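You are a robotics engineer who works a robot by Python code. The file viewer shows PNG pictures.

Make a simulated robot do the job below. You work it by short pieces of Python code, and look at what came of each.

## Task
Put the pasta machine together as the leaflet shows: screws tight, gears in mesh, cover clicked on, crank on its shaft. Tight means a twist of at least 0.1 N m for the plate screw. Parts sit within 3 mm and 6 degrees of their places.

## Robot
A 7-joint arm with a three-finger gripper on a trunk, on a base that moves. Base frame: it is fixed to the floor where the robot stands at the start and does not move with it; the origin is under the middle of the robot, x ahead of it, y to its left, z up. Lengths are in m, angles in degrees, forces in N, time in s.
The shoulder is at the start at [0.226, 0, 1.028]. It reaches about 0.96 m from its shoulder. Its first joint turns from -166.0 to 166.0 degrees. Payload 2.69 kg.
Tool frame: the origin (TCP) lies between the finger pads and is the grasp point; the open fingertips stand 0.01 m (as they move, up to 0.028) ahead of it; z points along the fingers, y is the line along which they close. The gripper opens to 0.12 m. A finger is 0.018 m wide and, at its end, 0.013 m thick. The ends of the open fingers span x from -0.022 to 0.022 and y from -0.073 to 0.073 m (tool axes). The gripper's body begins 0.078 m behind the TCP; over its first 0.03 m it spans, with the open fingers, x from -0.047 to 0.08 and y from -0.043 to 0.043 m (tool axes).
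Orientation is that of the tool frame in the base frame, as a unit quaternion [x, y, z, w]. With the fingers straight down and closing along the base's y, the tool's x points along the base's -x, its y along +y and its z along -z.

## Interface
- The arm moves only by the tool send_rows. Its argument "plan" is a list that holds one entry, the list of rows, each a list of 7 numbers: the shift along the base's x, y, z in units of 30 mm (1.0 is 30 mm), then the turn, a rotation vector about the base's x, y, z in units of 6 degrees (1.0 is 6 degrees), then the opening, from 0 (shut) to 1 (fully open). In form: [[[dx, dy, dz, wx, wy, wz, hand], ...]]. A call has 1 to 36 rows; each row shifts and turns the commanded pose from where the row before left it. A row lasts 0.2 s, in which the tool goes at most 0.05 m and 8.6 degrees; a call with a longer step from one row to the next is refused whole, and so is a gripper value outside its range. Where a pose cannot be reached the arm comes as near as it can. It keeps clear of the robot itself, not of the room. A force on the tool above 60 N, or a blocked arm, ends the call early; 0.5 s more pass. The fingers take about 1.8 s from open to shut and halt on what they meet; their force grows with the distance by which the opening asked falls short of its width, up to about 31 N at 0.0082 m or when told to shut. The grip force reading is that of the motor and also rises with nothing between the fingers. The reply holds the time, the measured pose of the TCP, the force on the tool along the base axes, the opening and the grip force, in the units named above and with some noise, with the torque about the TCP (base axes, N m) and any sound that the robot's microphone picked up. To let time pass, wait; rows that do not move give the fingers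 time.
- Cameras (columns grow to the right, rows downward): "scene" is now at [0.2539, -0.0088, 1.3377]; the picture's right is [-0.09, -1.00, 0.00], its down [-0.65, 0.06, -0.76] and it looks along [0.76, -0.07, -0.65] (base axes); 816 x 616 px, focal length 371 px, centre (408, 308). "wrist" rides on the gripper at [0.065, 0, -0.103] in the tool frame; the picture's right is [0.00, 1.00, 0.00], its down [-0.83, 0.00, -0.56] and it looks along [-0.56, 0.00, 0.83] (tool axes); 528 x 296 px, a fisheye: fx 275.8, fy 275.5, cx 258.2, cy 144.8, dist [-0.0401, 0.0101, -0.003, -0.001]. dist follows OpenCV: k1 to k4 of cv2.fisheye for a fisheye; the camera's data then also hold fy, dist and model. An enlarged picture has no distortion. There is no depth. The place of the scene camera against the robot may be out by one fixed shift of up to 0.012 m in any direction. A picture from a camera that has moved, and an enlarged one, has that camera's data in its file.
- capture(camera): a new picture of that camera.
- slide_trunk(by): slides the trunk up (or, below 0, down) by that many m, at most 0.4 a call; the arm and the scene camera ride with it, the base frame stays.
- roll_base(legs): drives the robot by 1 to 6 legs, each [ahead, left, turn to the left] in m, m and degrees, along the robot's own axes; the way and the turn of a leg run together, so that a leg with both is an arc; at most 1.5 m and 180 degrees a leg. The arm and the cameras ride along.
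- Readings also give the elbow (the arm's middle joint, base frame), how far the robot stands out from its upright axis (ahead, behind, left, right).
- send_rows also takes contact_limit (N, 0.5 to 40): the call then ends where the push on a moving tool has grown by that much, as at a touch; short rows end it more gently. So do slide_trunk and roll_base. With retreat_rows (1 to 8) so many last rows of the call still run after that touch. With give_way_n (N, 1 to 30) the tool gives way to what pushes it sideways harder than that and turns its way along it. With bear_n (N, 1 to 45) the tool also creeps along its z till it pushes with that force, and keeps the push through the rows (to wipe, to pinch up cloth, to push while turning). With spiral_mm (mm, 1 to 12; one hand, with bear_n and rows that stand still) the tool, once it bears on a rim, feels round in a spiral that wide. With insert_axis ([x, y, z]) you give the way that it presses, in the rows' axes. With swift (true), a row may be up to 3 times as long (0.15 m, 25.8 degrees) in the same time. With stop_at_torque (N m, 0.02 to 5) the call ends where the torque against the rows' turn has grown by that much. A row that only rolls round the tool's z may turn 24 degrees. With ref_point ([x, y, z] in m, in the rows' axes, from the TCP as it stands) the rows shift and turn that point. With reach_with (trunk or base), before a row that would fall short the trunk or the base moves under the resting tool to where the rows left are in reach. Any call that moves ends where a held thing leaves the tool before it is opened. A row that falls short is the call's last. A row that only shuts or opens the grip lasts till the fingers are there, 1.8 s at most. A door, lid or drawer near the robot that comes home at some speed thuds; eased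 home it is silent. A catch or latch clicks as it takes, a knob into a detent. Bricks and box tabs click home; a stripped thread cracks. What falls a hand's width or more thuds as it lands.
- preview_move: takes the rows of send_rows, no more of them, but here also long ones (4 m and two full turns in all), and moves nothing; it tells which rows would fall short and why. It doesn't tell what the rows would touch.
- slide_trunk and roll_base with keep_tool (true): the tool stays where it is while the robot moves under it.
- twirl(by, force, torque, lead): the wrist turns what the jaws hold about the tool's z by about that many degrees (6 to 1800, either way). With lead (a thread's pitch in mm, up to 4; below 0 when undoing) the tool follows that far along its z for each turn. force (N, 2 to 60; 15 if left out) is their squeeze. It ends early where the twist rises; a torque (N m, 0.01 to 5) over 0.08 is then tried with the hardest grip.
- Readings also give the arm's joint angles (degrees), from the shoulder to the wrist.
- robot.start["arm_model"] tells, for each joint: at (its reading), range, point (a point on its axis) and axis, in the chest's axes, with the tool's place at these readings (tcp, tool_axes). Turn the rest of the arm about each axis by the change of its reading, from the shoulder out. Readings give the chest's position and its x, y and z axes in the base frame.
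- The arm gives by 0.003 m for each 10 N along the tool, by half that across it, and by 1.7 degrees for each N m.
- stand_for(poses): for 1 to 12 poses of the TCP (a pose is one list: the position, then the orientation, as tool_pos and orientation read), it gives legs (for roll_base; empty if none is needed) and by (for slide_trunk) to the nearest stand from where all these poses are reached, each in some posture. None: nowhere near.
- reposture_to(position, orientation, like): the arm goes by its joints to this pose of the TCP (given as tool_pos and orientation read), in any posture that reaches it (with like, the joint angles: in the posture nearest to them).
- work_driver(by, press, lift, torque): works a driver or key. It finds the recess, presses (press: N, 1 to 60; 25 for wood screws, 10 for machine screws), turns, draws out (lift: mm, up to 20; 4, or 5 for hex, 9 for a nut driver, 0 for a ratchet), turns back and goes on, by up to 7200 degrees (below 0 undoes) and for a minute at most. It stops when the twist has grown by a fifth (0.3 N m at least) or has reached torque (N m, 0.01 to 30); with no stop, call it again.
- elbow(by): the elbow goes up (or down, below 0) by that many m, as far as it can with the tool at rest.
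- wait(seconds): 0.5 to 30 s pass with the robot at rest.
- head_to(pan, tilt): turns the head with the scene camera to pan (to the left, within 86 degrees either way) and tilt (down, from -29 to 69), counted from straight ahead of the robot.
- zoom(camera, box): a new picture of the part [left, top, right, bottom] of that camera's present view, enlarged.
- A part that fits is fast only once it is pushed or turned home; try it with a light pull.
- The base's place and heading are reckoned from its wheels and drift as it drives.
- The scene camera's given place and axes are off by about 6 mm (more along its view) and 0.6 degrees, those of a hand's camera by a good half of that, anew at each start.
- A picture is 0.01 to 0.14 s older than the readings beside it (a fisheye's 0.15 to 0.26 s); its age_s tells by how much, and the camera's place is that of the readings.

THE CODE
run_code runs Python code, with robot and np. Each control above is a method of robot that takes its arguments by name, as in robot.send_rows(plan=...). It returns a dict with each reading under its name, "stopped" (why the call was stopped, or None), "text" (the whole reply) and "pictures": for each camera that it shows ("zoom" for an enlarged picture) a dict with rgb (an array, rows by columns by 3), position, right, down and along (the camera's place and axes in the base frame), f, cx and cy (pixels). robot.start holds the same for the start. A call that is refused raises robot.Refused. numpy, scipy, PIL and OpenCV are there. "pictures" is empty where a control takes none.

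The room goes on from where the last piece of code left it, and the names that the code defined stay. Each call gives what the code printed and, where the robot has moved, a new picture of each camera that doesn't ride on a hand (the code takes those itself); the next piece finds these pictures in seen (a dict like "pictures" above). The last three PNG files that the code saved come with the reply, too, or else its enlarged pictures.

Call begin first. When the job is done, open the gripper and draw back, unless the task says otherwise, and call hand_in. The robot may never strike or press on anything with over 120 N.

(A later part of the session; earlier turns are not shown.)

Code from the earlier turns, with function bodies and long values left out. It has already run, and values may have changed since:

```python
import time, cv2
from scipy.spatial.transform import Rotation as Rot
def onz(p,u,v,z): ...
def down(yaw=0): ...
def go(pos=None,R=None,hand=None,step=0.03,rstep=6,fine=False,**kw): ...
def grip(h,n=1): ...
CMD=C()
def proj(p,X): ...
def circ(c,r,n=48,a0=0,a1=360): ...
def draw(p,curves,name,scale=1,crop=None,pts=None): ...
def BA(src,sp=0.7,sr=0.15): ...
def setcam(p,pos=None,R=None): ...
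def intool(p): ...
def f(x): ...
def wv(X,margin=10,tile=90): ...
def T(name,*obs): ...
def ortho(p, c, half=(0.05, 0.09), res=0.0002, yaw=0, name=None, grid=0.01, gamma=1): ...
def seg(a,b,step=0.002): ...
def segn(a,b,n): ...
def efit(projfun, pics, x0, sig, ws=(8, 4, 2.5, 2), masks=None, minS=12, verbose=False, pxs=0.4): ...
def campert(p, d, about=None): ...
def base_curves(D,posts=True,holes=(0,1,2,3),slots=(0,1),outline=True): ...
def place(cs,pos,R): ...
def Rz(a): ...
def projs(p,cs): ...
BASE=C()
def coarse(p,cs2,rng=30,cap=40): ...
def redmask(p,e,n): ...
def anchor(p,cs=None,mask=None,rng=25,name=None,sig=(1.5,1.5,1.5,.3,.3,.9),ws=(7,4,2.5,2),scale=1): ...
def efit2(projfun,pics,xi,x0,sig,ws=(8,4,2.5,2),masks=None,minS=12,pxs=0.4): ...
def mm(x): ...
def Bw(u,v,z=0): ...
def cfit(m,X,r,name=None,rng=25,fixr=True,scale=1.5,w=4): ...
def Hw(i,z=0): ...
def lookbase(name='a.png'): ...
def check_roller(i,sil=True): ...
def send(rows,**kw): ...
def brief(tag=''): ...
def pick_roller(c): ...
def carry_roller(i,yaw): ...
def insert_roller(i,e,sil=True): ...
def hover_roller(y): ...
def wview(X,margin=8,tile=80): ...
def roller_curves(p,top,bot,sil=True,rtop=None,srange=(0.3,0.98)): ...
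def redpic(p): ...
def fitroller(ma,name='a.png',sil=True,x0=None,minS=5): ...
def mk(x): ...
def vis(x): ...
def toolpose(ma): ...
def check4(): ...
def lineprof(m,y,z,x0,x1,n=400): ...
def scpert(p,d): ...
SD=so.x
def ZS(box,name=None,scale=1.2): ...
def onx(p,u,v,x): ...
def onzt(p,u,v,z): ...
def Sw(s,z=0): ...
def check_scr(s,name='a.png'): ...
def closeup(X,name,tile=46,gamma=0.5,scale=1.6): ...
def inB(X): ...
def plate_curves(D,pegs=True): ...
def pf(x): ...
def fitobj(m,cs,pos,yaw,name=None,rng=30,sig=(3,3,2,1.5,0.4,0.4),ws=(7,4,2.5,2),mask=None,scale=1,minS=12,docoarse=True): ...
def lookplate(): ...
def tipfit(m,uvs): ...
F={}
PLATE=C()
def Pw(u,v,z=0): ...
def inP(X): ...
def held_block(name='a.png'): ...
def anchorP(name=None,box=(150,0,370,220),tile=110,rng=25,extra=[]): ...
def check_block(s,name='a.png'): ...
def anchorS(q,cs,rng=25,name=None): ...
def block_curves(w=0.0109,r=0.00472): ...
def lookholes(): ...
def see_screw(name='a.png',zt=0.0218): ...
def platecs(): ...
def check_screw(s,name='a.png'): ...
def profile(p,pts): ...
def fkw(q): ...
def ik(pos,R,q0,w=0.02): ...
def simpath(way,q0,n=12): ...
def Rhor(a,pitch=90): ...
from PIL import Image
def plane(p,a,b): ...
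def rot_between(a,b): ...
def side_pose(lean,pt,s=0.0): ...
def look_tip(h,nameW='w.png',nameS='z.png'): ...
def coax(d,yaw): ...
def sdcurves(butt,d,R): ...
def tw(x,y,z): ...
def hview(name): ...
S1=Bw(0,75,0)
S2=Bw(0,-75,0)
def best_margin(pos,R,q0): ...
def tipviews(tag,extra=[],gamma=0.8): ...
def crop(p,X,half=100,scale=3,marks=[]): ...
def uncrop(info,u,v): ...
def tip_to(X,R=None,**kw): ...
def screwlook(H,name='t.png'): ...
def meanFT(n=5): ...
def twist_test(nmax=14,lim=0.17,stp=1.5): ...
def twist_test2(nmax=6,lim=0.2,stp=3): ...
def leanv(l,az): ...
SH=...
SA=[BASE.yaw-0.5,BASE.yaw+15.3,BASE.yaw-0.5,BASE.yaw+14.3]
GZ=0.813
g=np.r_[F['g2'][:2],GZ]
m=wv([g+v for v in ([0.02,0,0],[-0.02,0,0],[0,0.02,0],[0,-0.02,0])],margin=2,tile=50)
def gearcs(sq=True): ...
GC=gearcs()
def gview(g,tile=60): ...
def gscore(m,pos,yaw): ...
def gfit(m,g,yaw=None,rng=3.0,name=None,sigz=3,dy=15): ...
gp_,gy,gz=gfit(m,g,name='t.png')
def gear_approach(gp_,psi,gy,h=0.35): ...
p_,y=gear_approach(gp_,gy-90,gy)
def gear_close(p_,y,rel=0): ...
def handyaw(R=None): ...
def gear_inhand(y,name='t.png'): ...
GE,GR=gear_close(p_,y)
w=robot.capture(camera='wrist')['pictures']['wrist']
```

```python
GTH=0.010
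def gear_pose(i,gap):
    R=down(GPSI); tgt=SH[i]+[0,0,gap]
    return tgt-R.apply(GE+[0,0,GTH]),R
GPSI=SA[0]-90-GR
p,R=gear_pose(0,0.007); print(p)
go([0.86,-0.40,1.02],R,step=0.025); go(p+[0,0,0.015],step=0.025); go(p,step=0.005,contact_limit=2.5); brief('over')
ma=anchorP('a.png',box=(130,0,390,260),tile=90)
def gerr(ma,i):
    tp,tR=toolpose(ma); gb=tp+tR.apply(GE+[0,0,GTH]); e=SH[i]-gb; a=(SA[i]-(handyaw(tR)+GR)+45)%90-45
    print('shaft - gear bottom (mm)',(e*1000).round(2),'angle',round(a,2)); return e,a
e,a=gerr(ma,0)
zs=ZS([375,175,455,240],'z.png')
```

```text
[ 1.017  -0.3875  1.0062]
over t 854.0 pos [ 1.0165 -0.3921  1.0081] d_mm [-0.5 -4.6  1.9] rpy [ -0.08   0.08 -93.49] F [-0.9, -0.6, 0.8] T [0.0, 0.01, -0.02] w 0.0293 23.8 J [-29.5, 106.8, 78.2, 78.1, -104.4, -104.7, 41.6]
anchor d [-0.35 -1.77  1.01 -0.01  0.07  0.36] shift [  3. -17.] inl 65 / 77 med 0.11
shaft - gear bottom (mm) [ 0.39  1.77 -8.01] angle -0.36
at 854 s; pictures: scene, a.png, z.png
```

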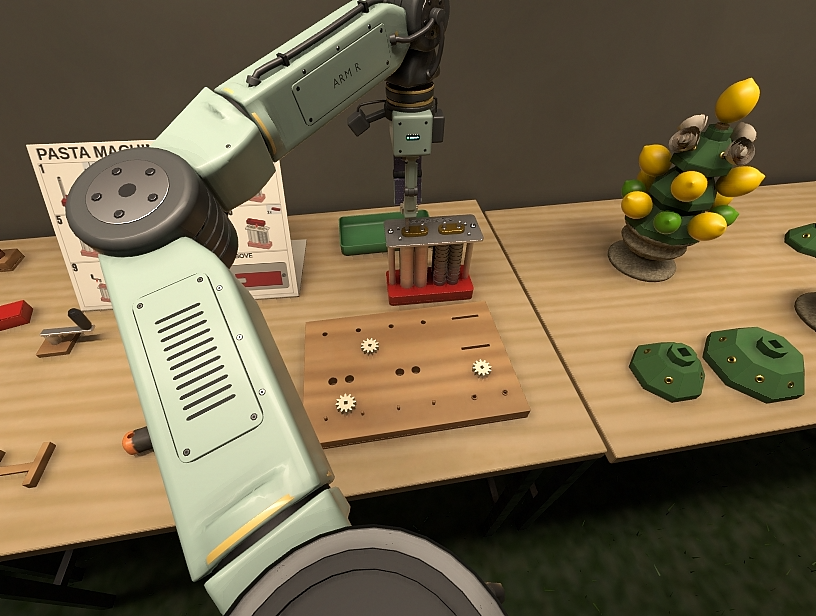

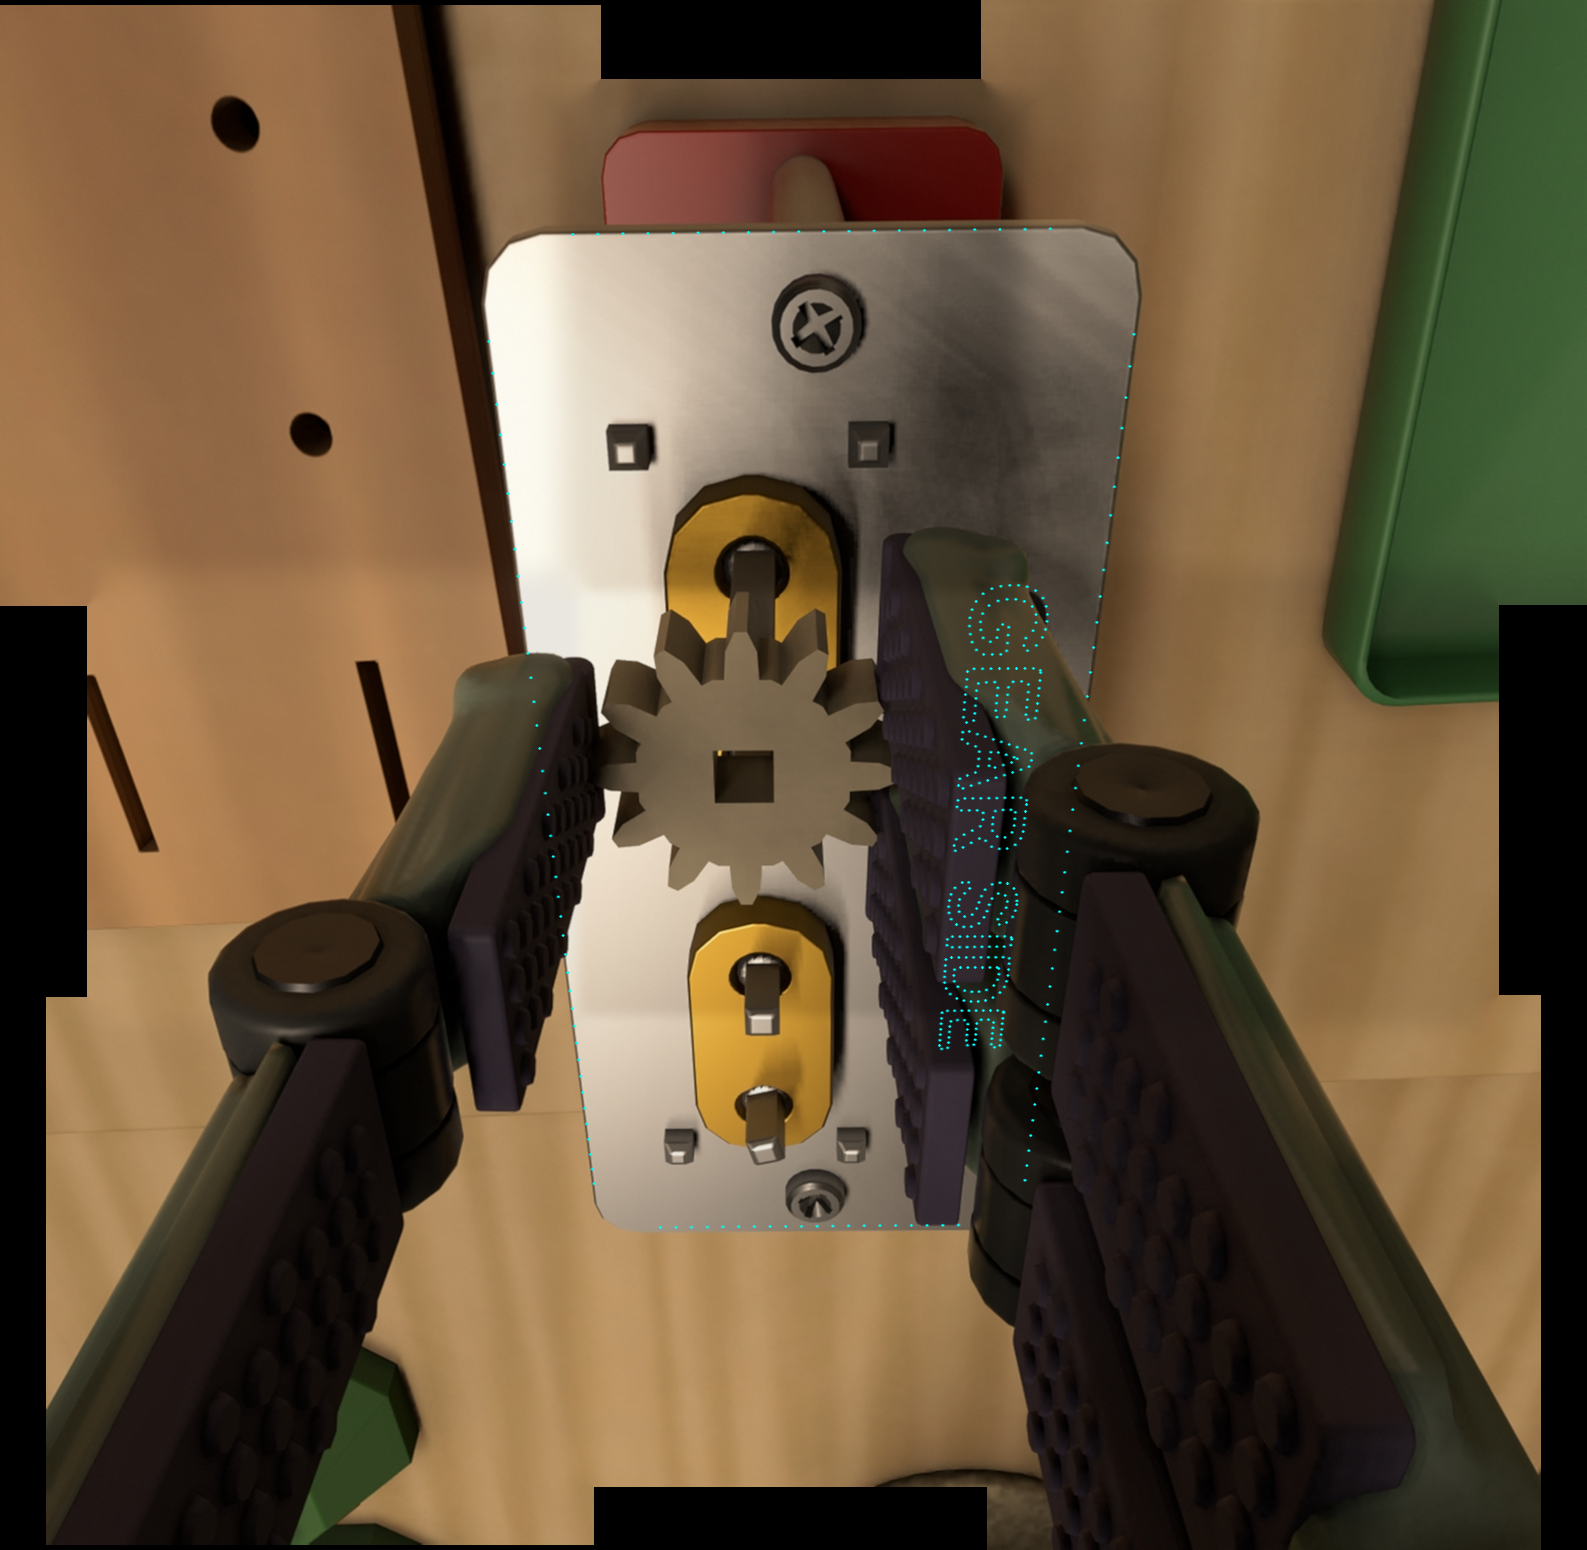

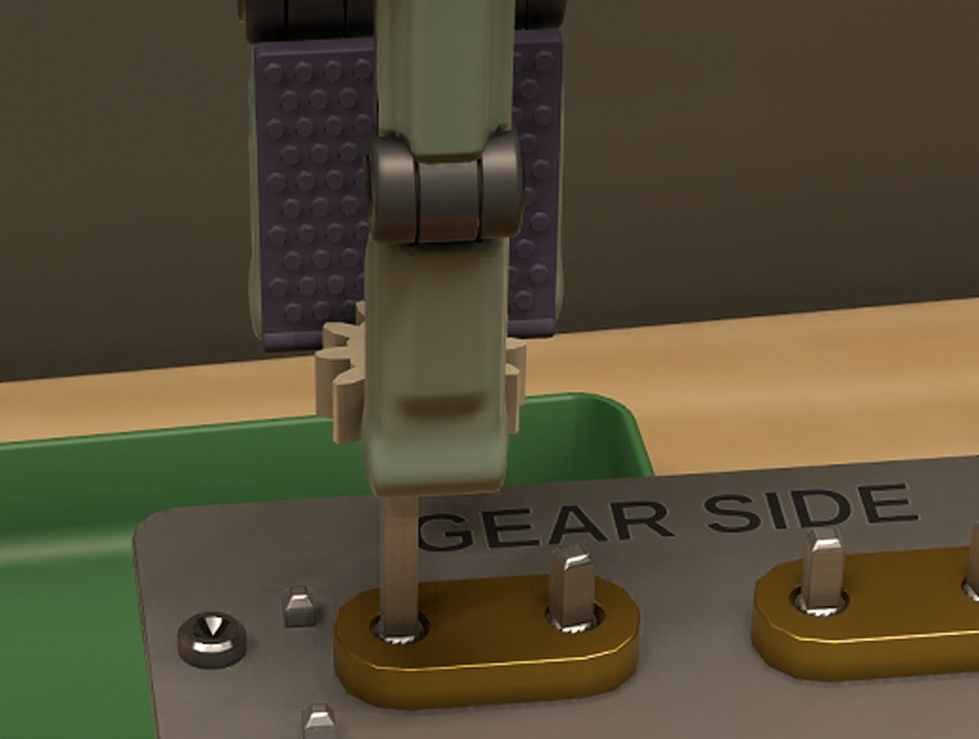

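```python
def sqr(c,h,yaw,n=7):
    return [np.array(c)+Rz(yaw+90*k).apply(np.linspace([h,-h*0.8,0],[h,h*0.8,0],n)) for k in range(4)]
ex=[]
for i in range(4): ex+=sqr(SH[i],0.0016,SA[i])+[circ(SH[i]*[1,1,0]+[0,0,PLATE.p[2]+0.008],0.0045,24)]
for u in (7.6,-23):
    for v in (61,-61): ex+=sqr(Pw(u,v,0),0.0027,PLATE.yaw)
for S in (S1,S2): ex.append(circ([S[0],S[1],PLATE.p[2]+0.0043],0.00433,24))
tp,tR=toolpose(ma); ex+=place(GC,tp+tR.apply(GE),Rz(handyaw(tR)+GR))
draw(ma,ex+platecs(),'a.png',1,crop=(450,200,1170,1260))
za=anchorS(zs,platecs())
gtop=tp+tR.apply(GE)
draw(za,ex+platecs()+place(GC,gtop-[0,0,GTH],Rz(handyaw(tR)+GR)),'z.png',1.5)
```

```text
anchor d [-2.49 -0.17 -0.97 -0.16 -0.07  0.17] shift [ 1. -5.] inl 325 / 374 med 0.47
at 854 s; pictures: a.png, z.png
```

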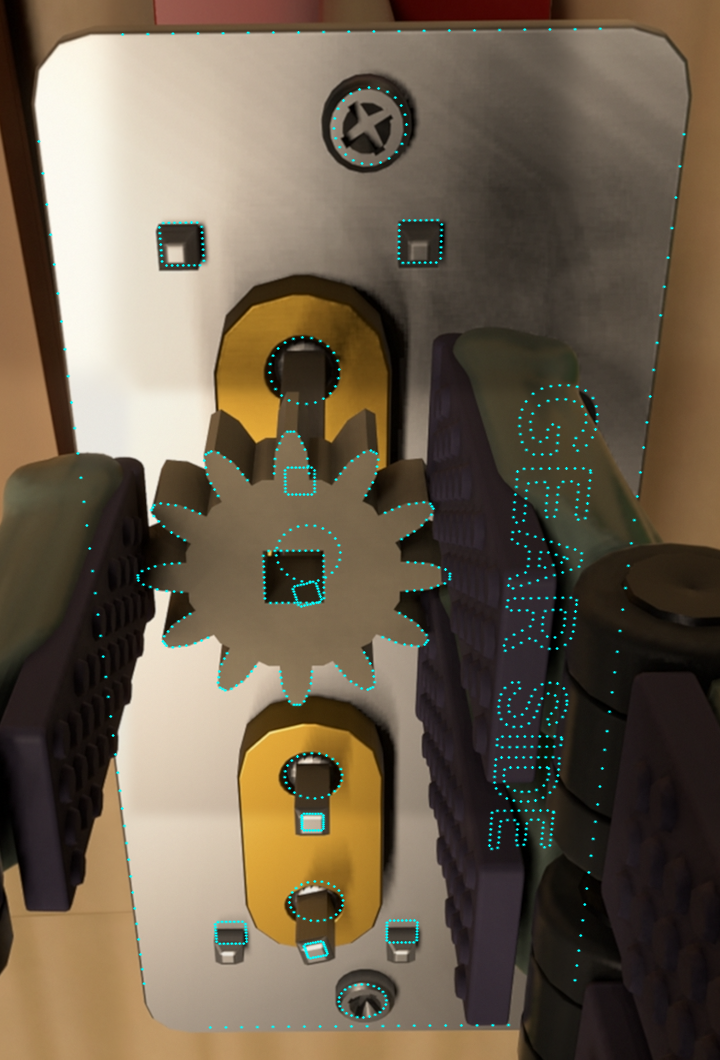

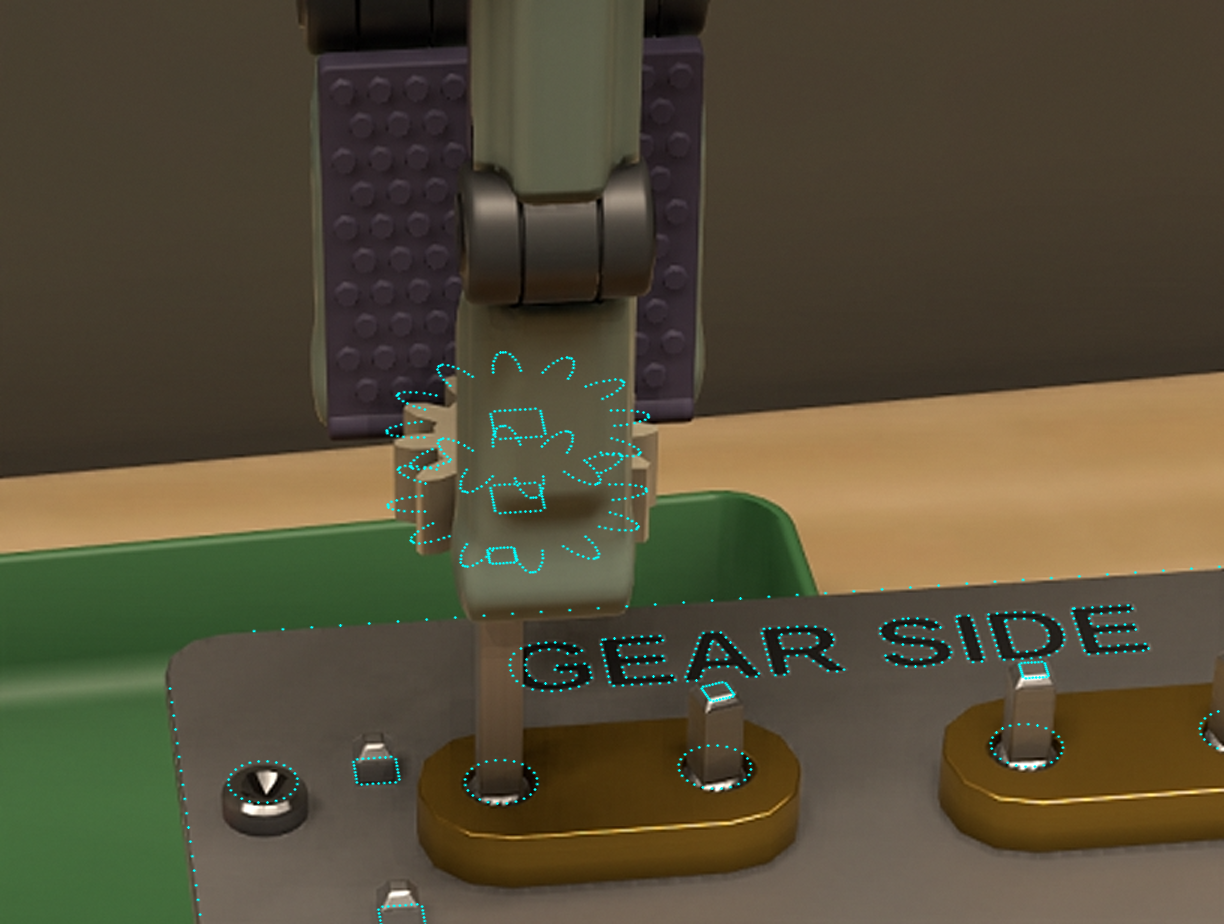

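```python
brief('now')
GB=np.array([-0.00084,0,0.0016])
GE=GE+GB
def featcs():
    ex=[]
    for i in range(4): ex+=sqr(SH[i],0.0016,SA[i])
    for u in (7.6,-23):
        for v in (61,-61): ex+=sqr(Pw(u,v,0),0.0027,PLATE.yaw)
    return ex
def gcheck(i,box=(130,0,390,260)):
    ma=anchorP(None,box=box,tile=90); e,a=gerr(ma,i)
    tp,tR=toolpose(ma); gtop=tp+tR.apply(GE); Rg=Rz(handyaw(tR)+GR)
    s0=robot.capture(camera='scene')['pictures']['scene']; c=proj(scpert(s0,SD),SH[i])[0]
    zs=ZS([int(c[0]-40),int(c[1]-25),int(c[0]+40),int(c[1]+35)],None); za=anchorS(zs,platecs())
    cs=featcs()+place(GC,gtop,Rg)+place(GC[:-4],gtop-[0,0,GTH],Rg)
    draw(za,cs,'z.png',1.5)
    c=proj(ma,gtop)[0]; draw(ma,cs[:-len(GC)+4]+platecs(),'a.png',1,crop=(max(0,int(c[0]-400)),max(0,int(c[1]-600)),int(c[0]+400),int(c[1]+480)))
    return e,a,ma,za
go(CMD.p+[0.0004,0.0028,-0.003],step=0.002,contact_limit=2.5); brief('corr')
e,a,ma,za=gcheck(0)
```

```text
now t 854.0 pos [ 1.0165 -0.3921  1.0081] d_mm [-0.5 -4.6  1.9] rpy [ -0.08   0.08 -93.49] F [-0.9, -0.6, 0.8] T [0.0, 0.01, -0.02] w 0.0293 23.8 J [-29.5, 106.8, 78.2, 78.1, -104.4, -104.7, 41.6]
corr t 854.9 pos [ 1.0171 -0.3881  1.0035] d_mm [-0.3 -3.4  0.3] rpy [ -0.     0.16 -93.4 ] F [0.1, 0.2, -0.5] T [-0.02, 0.0, -0.02] w 0.0293 24.3 J [-29.9, 106.4, 78.2, 78.5, -104.1, -104.5, 41.8]
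anchor d [-0.51 -1.54  1.37 -0.28 -0.04  0.4 ] shift [  3. -19.] inl 62 / 67 med 0.16
shaft - gear bottom (mm) [ 0.13 -0.28 -3.77] angle -0.4
anchor d [-0.09 -0.33 -0.16 -0.12  0.09  0.15] shift [ 1. -5.] inl 270 / 341 med 0.54
at 855 s; pictures: scene, z.png, a.png
```

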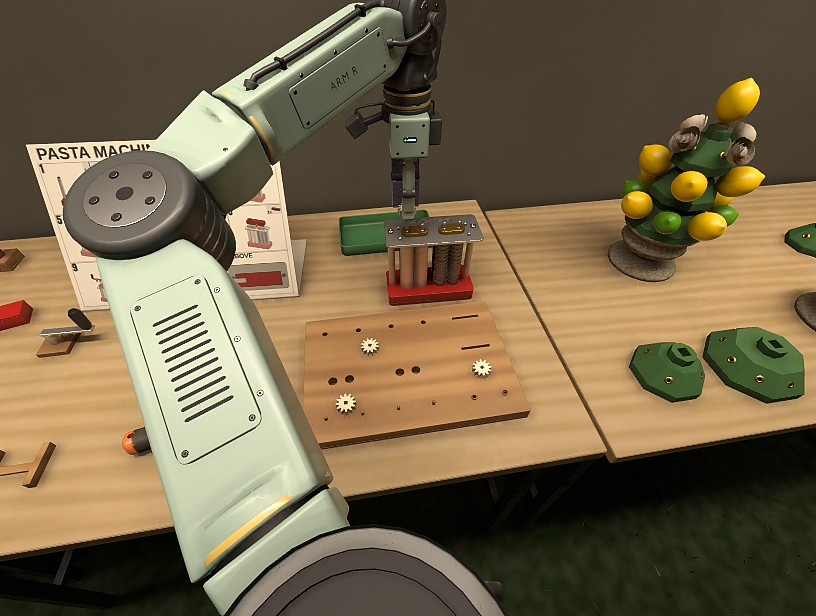

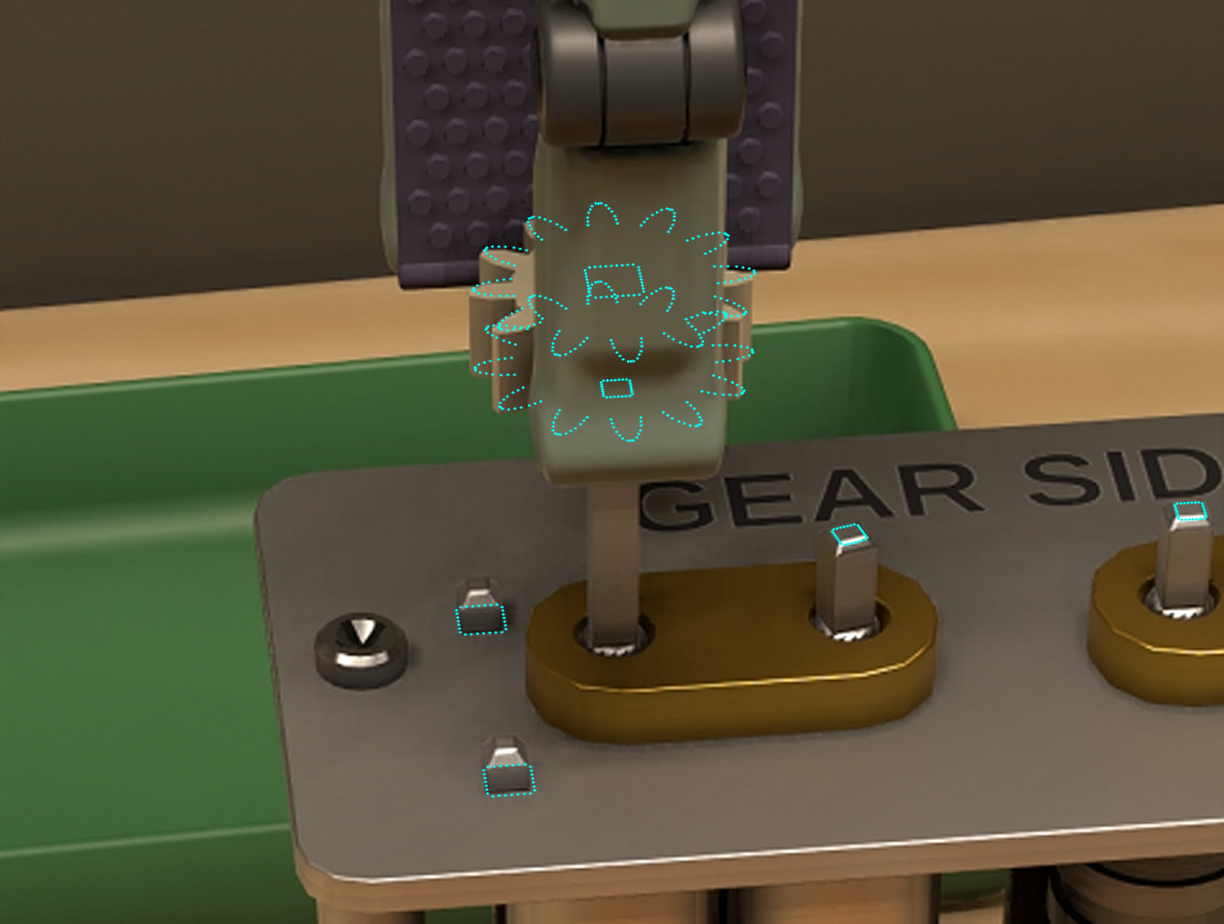

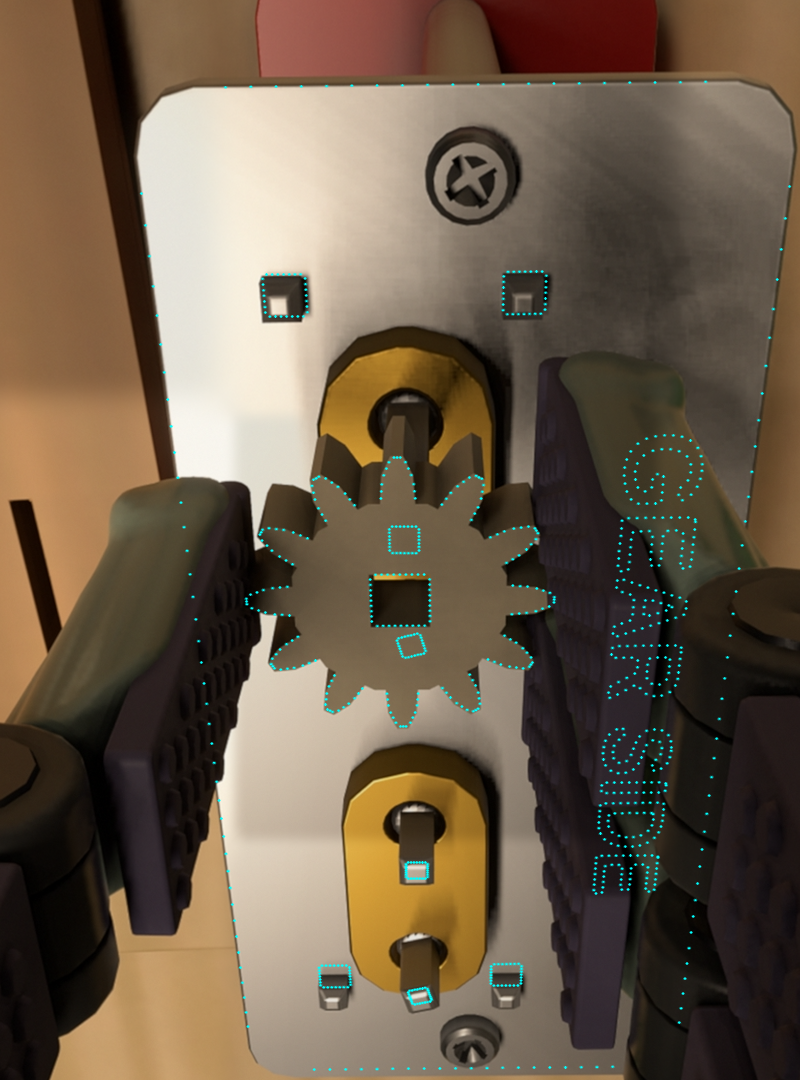

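```python
z0=CMD.p[2]; zb=z0+e[2]-(SH[0][2]-(PLATE.p[2]+0.008)); print('expected seat z',zb)
r=go(CMD.p-[0,0,0.010],step=0.001,contact_limit=3); brief('enter')
if not r['stopped']:
    r=go([CMD.p[0],CMD.p[1],zb-0.004],step=0.002,contact_limit=3.5); brief('seat')
print('above seat mm',(CMD.p[2]-zb)*1000)
e,a,ma,za=gcheck(0)
```

```text
expected seat z 0.9667748553518964
enter t 857.2 pos [ 1.0179 -0.3876  0.9926] d_mm [ 0.5 -2.9 -0.6] rpy [ -0.17   0.16 -93.4 ] F [-1.6, -0.3, 0.6] T [0.0, 0.0, -0.01] w 0.0293 23.7 J [-30.2, 105.3, 78.5, 79.4, -103.4, -103.8, 41.4]
STOPPED: stopped in row 15: the force on the tool changed by as much as was ask
seat t 860.7 pos [ 1.0187 -0.3875  0.9683] d_mm [ 1.3 -2.8  0. ] rpy [ -0.08   0.08 -93.4 ] F [-1.0, -2.0, -0.1] T [-0.07, 0.02, 0.0] w 0.0293 23.3 J [-31.0, 103.8, 79.9, 81.4, -102.4, -101.8, 40.8]
above seat mm 1.5251446481036046
anchor d [ 0.02 -1.41 -0.28  0.14  0.06  0.45] shift [-4. -1.] inl 88 / 116 med 0.34
shaft - gear bottom (mm) [-0.35 -0.64 32.83] angle -0.45
anchor d [-0.16 -0.21 -0.76 -0.1   0.04  0.13] shift [ 2. -5.] inl 194 / 258 med 0.62
at 861 s; pictures: scene, z.png, a.png
```

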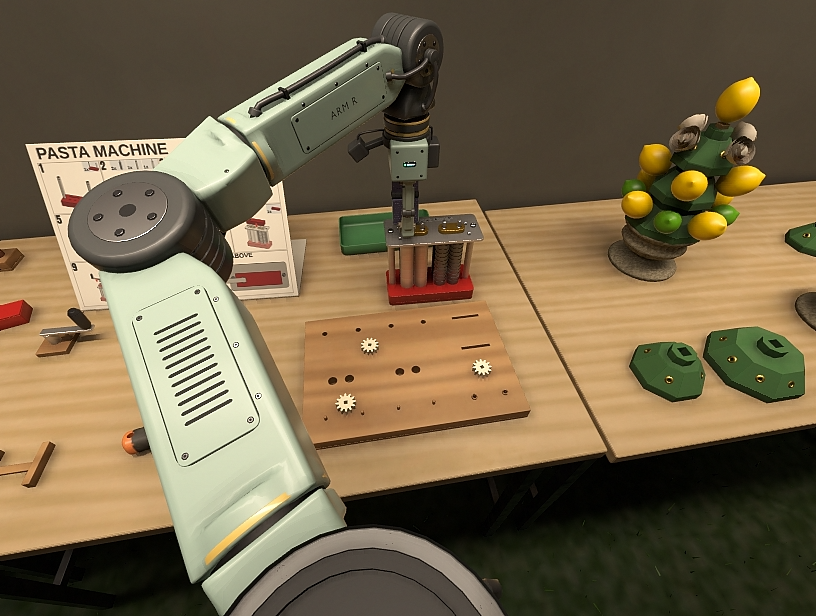

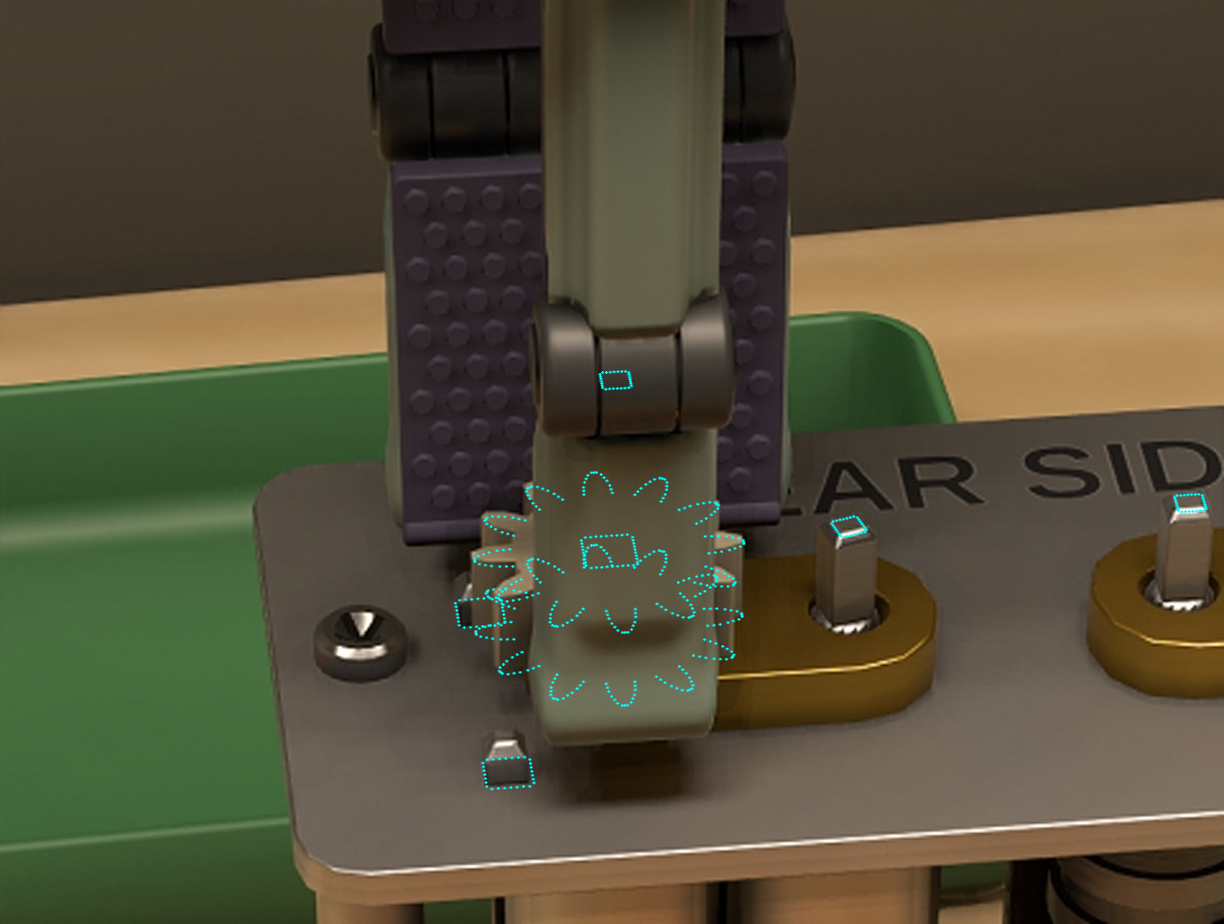

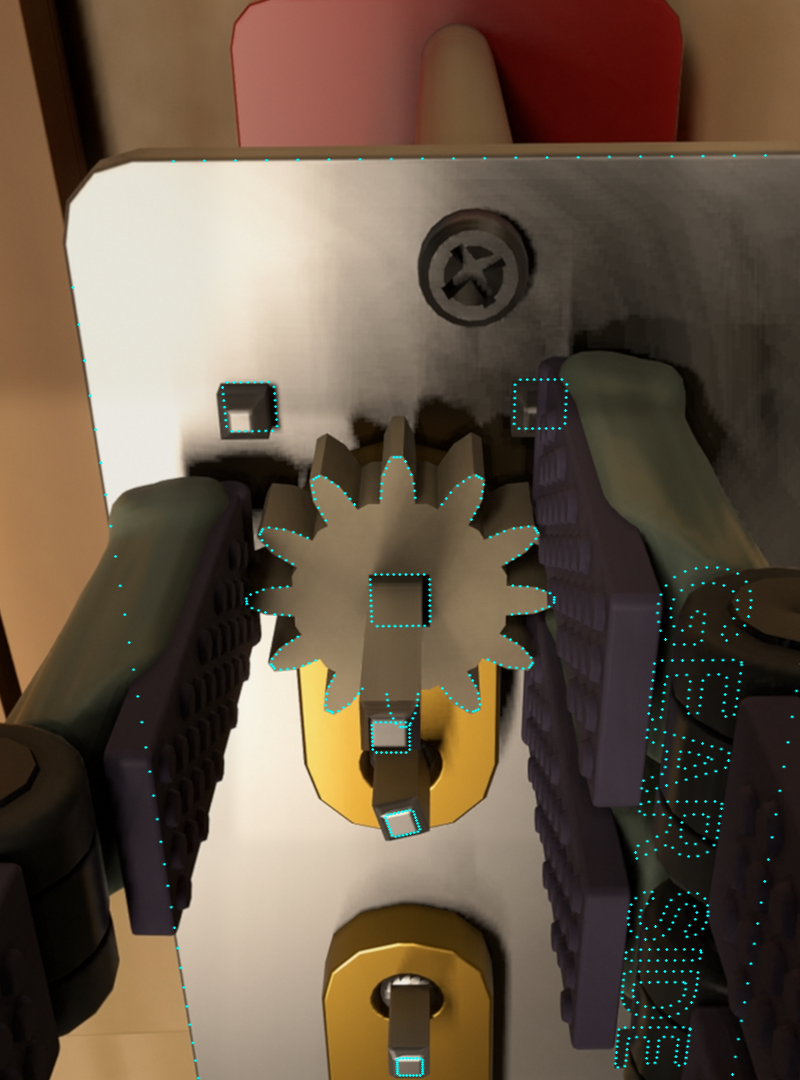

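```python
GA={}
def gear_release(i):
    grip(0.27,2); grip(0.35); brief('open')
    go(CMD.p+[0,0,0.012],step=0.004,contact_limit=4)
    go([CMD.p[0],CMD.p[1],1.012],step=0.012); brief('up')
    ma=anchorP(None,box=(130,0,390,260),tile=90)
    g=np.r_[SH[i][:2],PLATE.p[2]+0.008+GTH]
    p_,y,pz=gfit(ma,g,SA[i],rng=0.75,dy=6,name=None); print('gear-top vs expected mm',((p_-g)*1000).round(2),'angle vs base',round(y-BASE.yaw,1))
    GA[i]=y; c=proj(ma,g)[0]
    draw(ma,place(GC,p_,Rz(y))+featcs(),'a.png',1,crop=(max(0,int(c[0]-400)),max(0,int(c[1]-450)),int(c[0]+400),int(c[1]+550)))
gear_release(0)
def gear_look(key):
    g=np.r_[F[key][:2],GZ+0.003]
    go([0.90,CMD.p[1],1.012],step=0.03)
    go([g[0],g[1]-0.03,0.90],down(-92),hand=0.35,step=0.025); brief('over '+key)
    m=gview(g); return gfit(m,g,name='t.png',rng=4.5)
gp_,gy,gz=gear_look('g1')
```

```text
NOTE: ['mean force: [-0.31, -0.65, 0.18]']
  NOTE: ['mean force: [0.24, 0.16, 0.0]']
open t 862.1 pos [ 1.0182 -0.3857  0.9691] d_mm [ 0.8 -1.   0.8] rpy [ -0.08   0.08 -93.4 ] F [0.7, 0.3, -0.2] T [0.0, 0.01, 0.02] w 0.0424 0.1 J [-31.0, 103.7, 79.9, 81.3, -102.4, -101.8, 41.0]
up t 864.1 pos [ 1.0175 -0.3864  1.0155] d_mm [ 0.1 -1.7  3.5] rpy [ -0.16  -0.   -93.49] F [-0.9, 0.0, 1.4] T [-0.02, -0.01, 0.0] w 0.0424 0.0 J [-29.7, 106.6, 76.7, 77.4, -104.0, -106.1, 42.1]
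anchor d [ 0.07 -0.17 -0.26  0.29  0.37  0.37] shift [0. 4.] inl 108 / 130 med 0.29
gear [ 1.0184 -0.3861  0.9501] at z [ 1.0183 -0.3872  0.9474] yaw -2.9 inl 182 / 201 tool [-1.33  1.07 61.89]
gear-top vs expected mm [0.47 1.21 2.66] angle vs base -0.5
over g1 t 867.3 pos [ 0.7969 -0.5077  0.9027] d_mm [ 0.5 -1.4  2.7] rpy [  0.    -0.16 -91.78] F [0.3, 0.4, 0.5] T [-0.04, 0.02, 0.0] w 0.0424 0.0 J [-27.9, 104.1, 80.9, 120.6, -106.7, -90.4, -1.7]
gear [ 0.797  -0.4758  0.8126] at z [ 0.7971 -0.4751  0.816 ] yaw 24.1 inl 203 / 216 tool [30.52 -0.4  87.44]
at 867 s; pictures: scene, a.png, t.png
```

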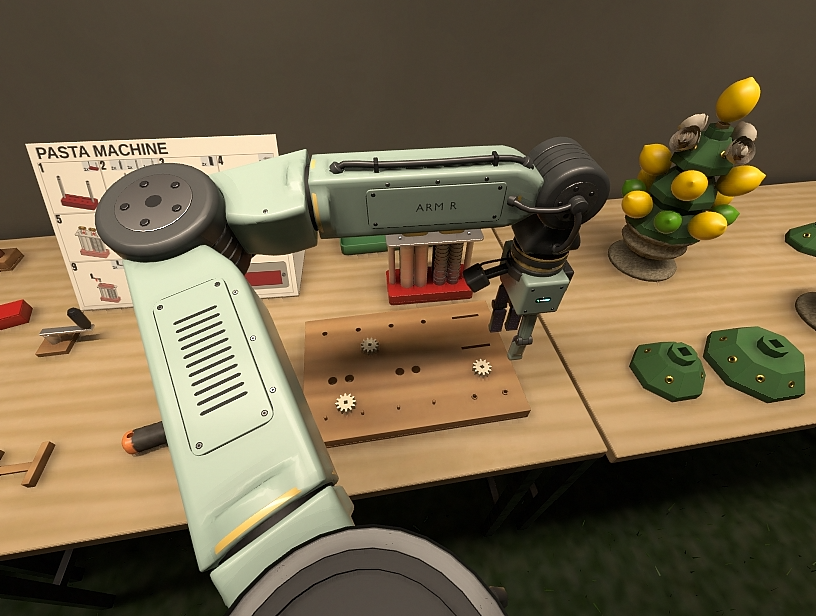

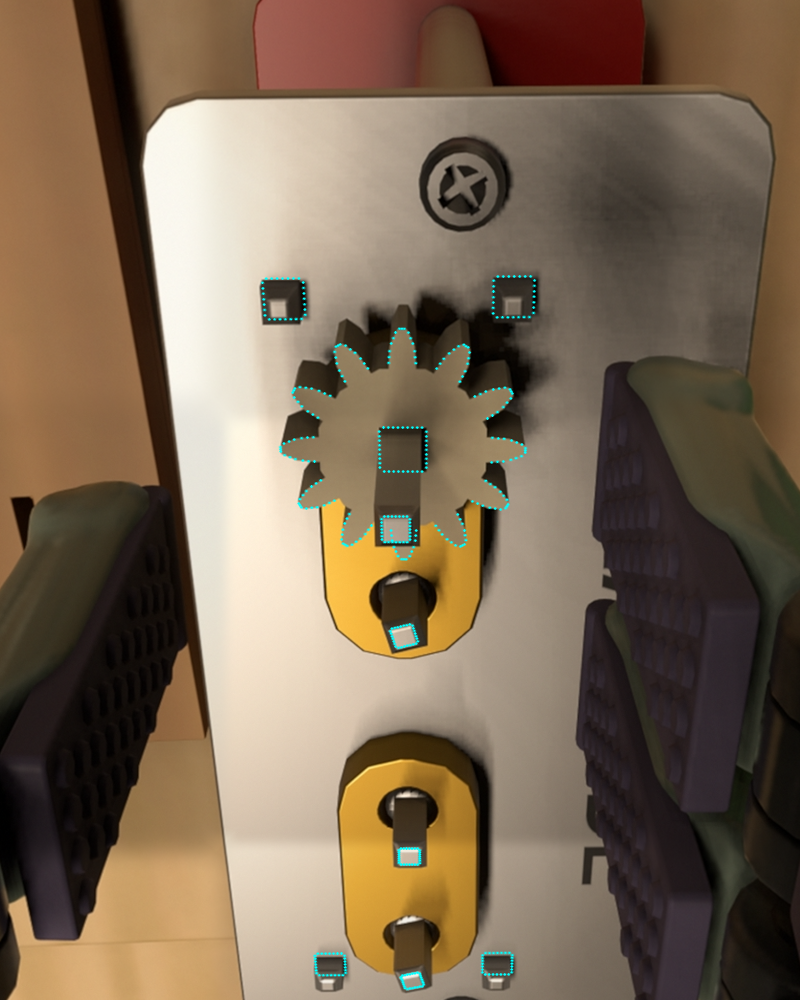

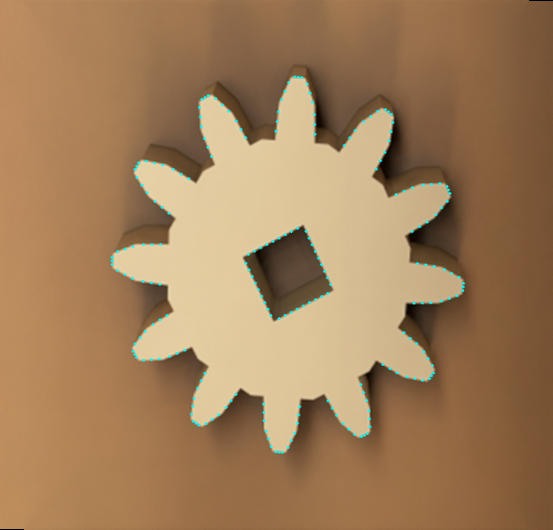

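```python
p_,y=gear_approach(gp_,gy-120,gy)
GE,GR=gear_close(p_,y)
GE=GE+GB
```

```text
pre t 868.5 pos [ 0.7943 -0.4798  0.8592] d_mm [-1.8 -4.1  1.2] rpy [  0.09  -0.24 -95.68] F [-0.3, 0.2, 0.8] T [-0.01, 0.0, 0.02] w 0.0424 0.1 J [-32.7, 100.3, 85.0, 125.5, -101.2, -87.8, 3.1]
gear [ 0.7989 -0.4734  0.8128] at z [ 0.7989 -0.4735  0.8126] yaw 23.9 inl 202 / 216 tool [ 2.54  2.56 45.17]
STOPPED: stopped in row 12: the force on the tool changed by as much as was ask
touch t 872.3 pos [ 0.7974 -0.4756  0.8317] d_mm [-0.6 -2.3  0. ] rpy [  0.09  -0.24 -96.32] F [0.1, 0.1, -0.7] T [0.03, -0.02, 0.0] w 0.0424 0.2 J [-33.1, 98.5, 88.7, 126.1, -97.6, -85.9, 3.7]
gear [ 0.7987 -0.4747  0.8136] at z [ 0.7987 -0.4746  0.8137] yaw 24.2 inl 192 / 216 tool [-1.29  0.78 18.09]
centred t 873.0 pos [ 0.7982 -0.4761  0.8326] d_mm [-0.  -1.8  0.1] rpy [  0.09  -0.24 -96.32] F [-0.5, 0.1, 0.1] T [0.01, -0.02, 0.01] w 0.0424 0.1 J [-32.9, 98.5, 88.6, 125.8, -97.7, -86.1, 3.8]
  NOTE: ['mean force: [-0.37, 0.17, 0.12]']
  NOTE: ['mean force: [-0.04, -0.08, 0.08]']
closed t 874.5 pos [ 0.7982 -0.4756  0.8322] d_mm [-0.  -1.3 -0.3] rpy [  0.17  -0.15 -96.32] F [-0.6, 0.0, 0.7] T [0.01, 0.01, 0.01] w 0.0292 23.6 J [-32.9, 98.5, 88.6, 125.9, -97.6, -86.0, 3.8]
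lifted t 875.7 pos [ 0.7977 -0.4772  0.8617] d_mm [-0.5 -2.9 -0.8] rpy [  0.17  -0.15 -96.32] F [0.4, 1.3, 0.2] T [0.02, 0.04, 0.01] w 0.0292 23.6 J [-32.9, 100.0, 84.6, 125.3, -101.2, -88.5, 3.9]
gear [ 0.799  -0.4751  0.8439] at z [ 0.799 -0.475  0.844] yaw 24.2 inl 190 / 214 tool [-0.7   0.92 18.55]
in hand [-0.7   0.92 18.55] rel 30.28
at 876 s; pictures: scene, t.png
```

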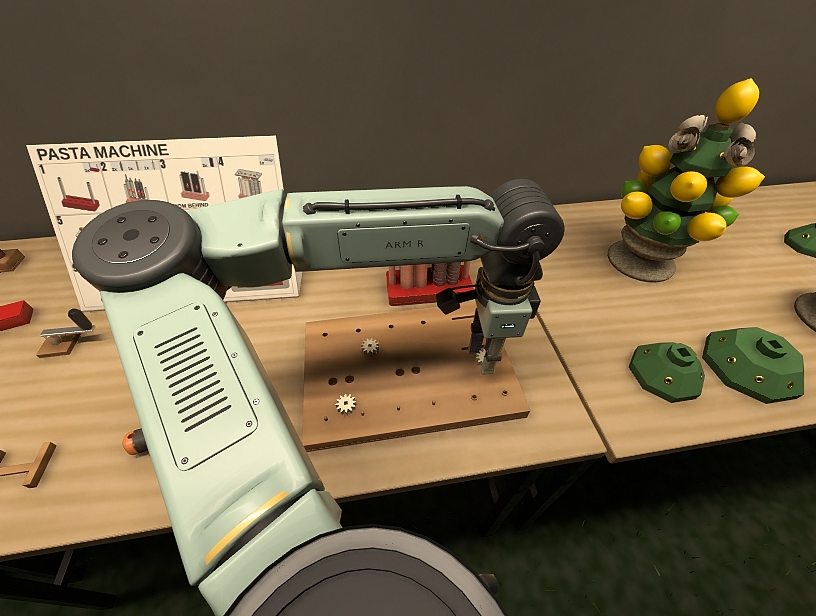

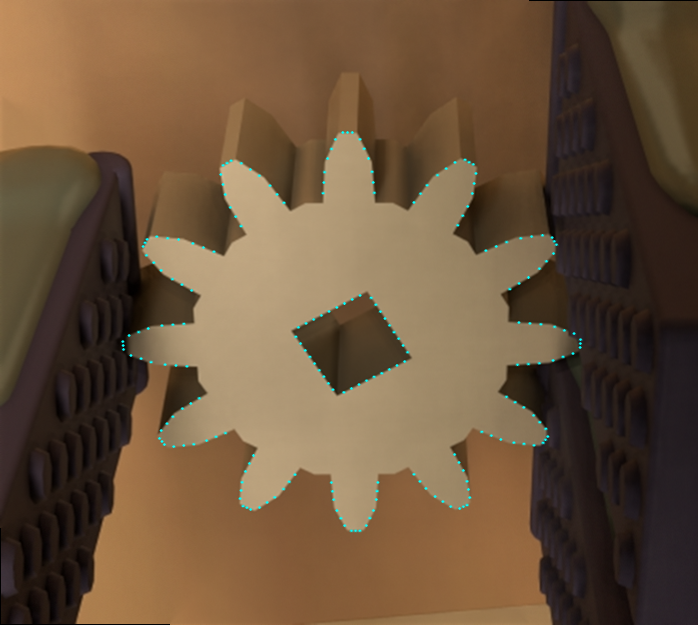

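```python
def gear_over(i,gap=0.006):
    global GPSI
    GPSI=SA[i]-90-GR-0.3
    p,R=gear_pose(i,gap); print(GPSI,p)
    go([0.87,p[1],1.02],R,step=0.025); go([p[0],p[1],1.02],step=0.025); go(p+[0,0.001,0.008],step=0.012,contact_limit=2.5); go(p+[0,0.001,0],step=0.003,contact_limit=2.5); brief('over')
    return gcheck(i)
e,a,ma,za=gear_over(1)
```

```text
-107.65739321756934 [ 1.0165 -0.4123  0.9848]
over t 881.9 pos [ 1.0167 -0.4141  0.9849] d_mm [ 0.2 -2.8  0.1] rpy [   0.09   -0.07 -107.98] F [-0.5, 0.2, -0.4] T [-0.02, -0.04, 0.0] w 0.0292 24.4 J [-27.1, 103.8, 78.0, 78.9, -101.7, -104.0, 53.6]
anchor d [ 1.44 -0.41  0.42 -0.1   0.59  0.28] shift [-8. -1.] inl 133 / 168 med 0.42
shaft - gear bottom (mm) [-1.14 -0.54 -6.42] angle 0.02
anchor d [-0.14 -0.29  0.29 -0.14  0.12  0.16] shift [ 1. -5.] inl 198 / 271 med 0.64
at 882 s; pictures: scene, z.png, a.png
```

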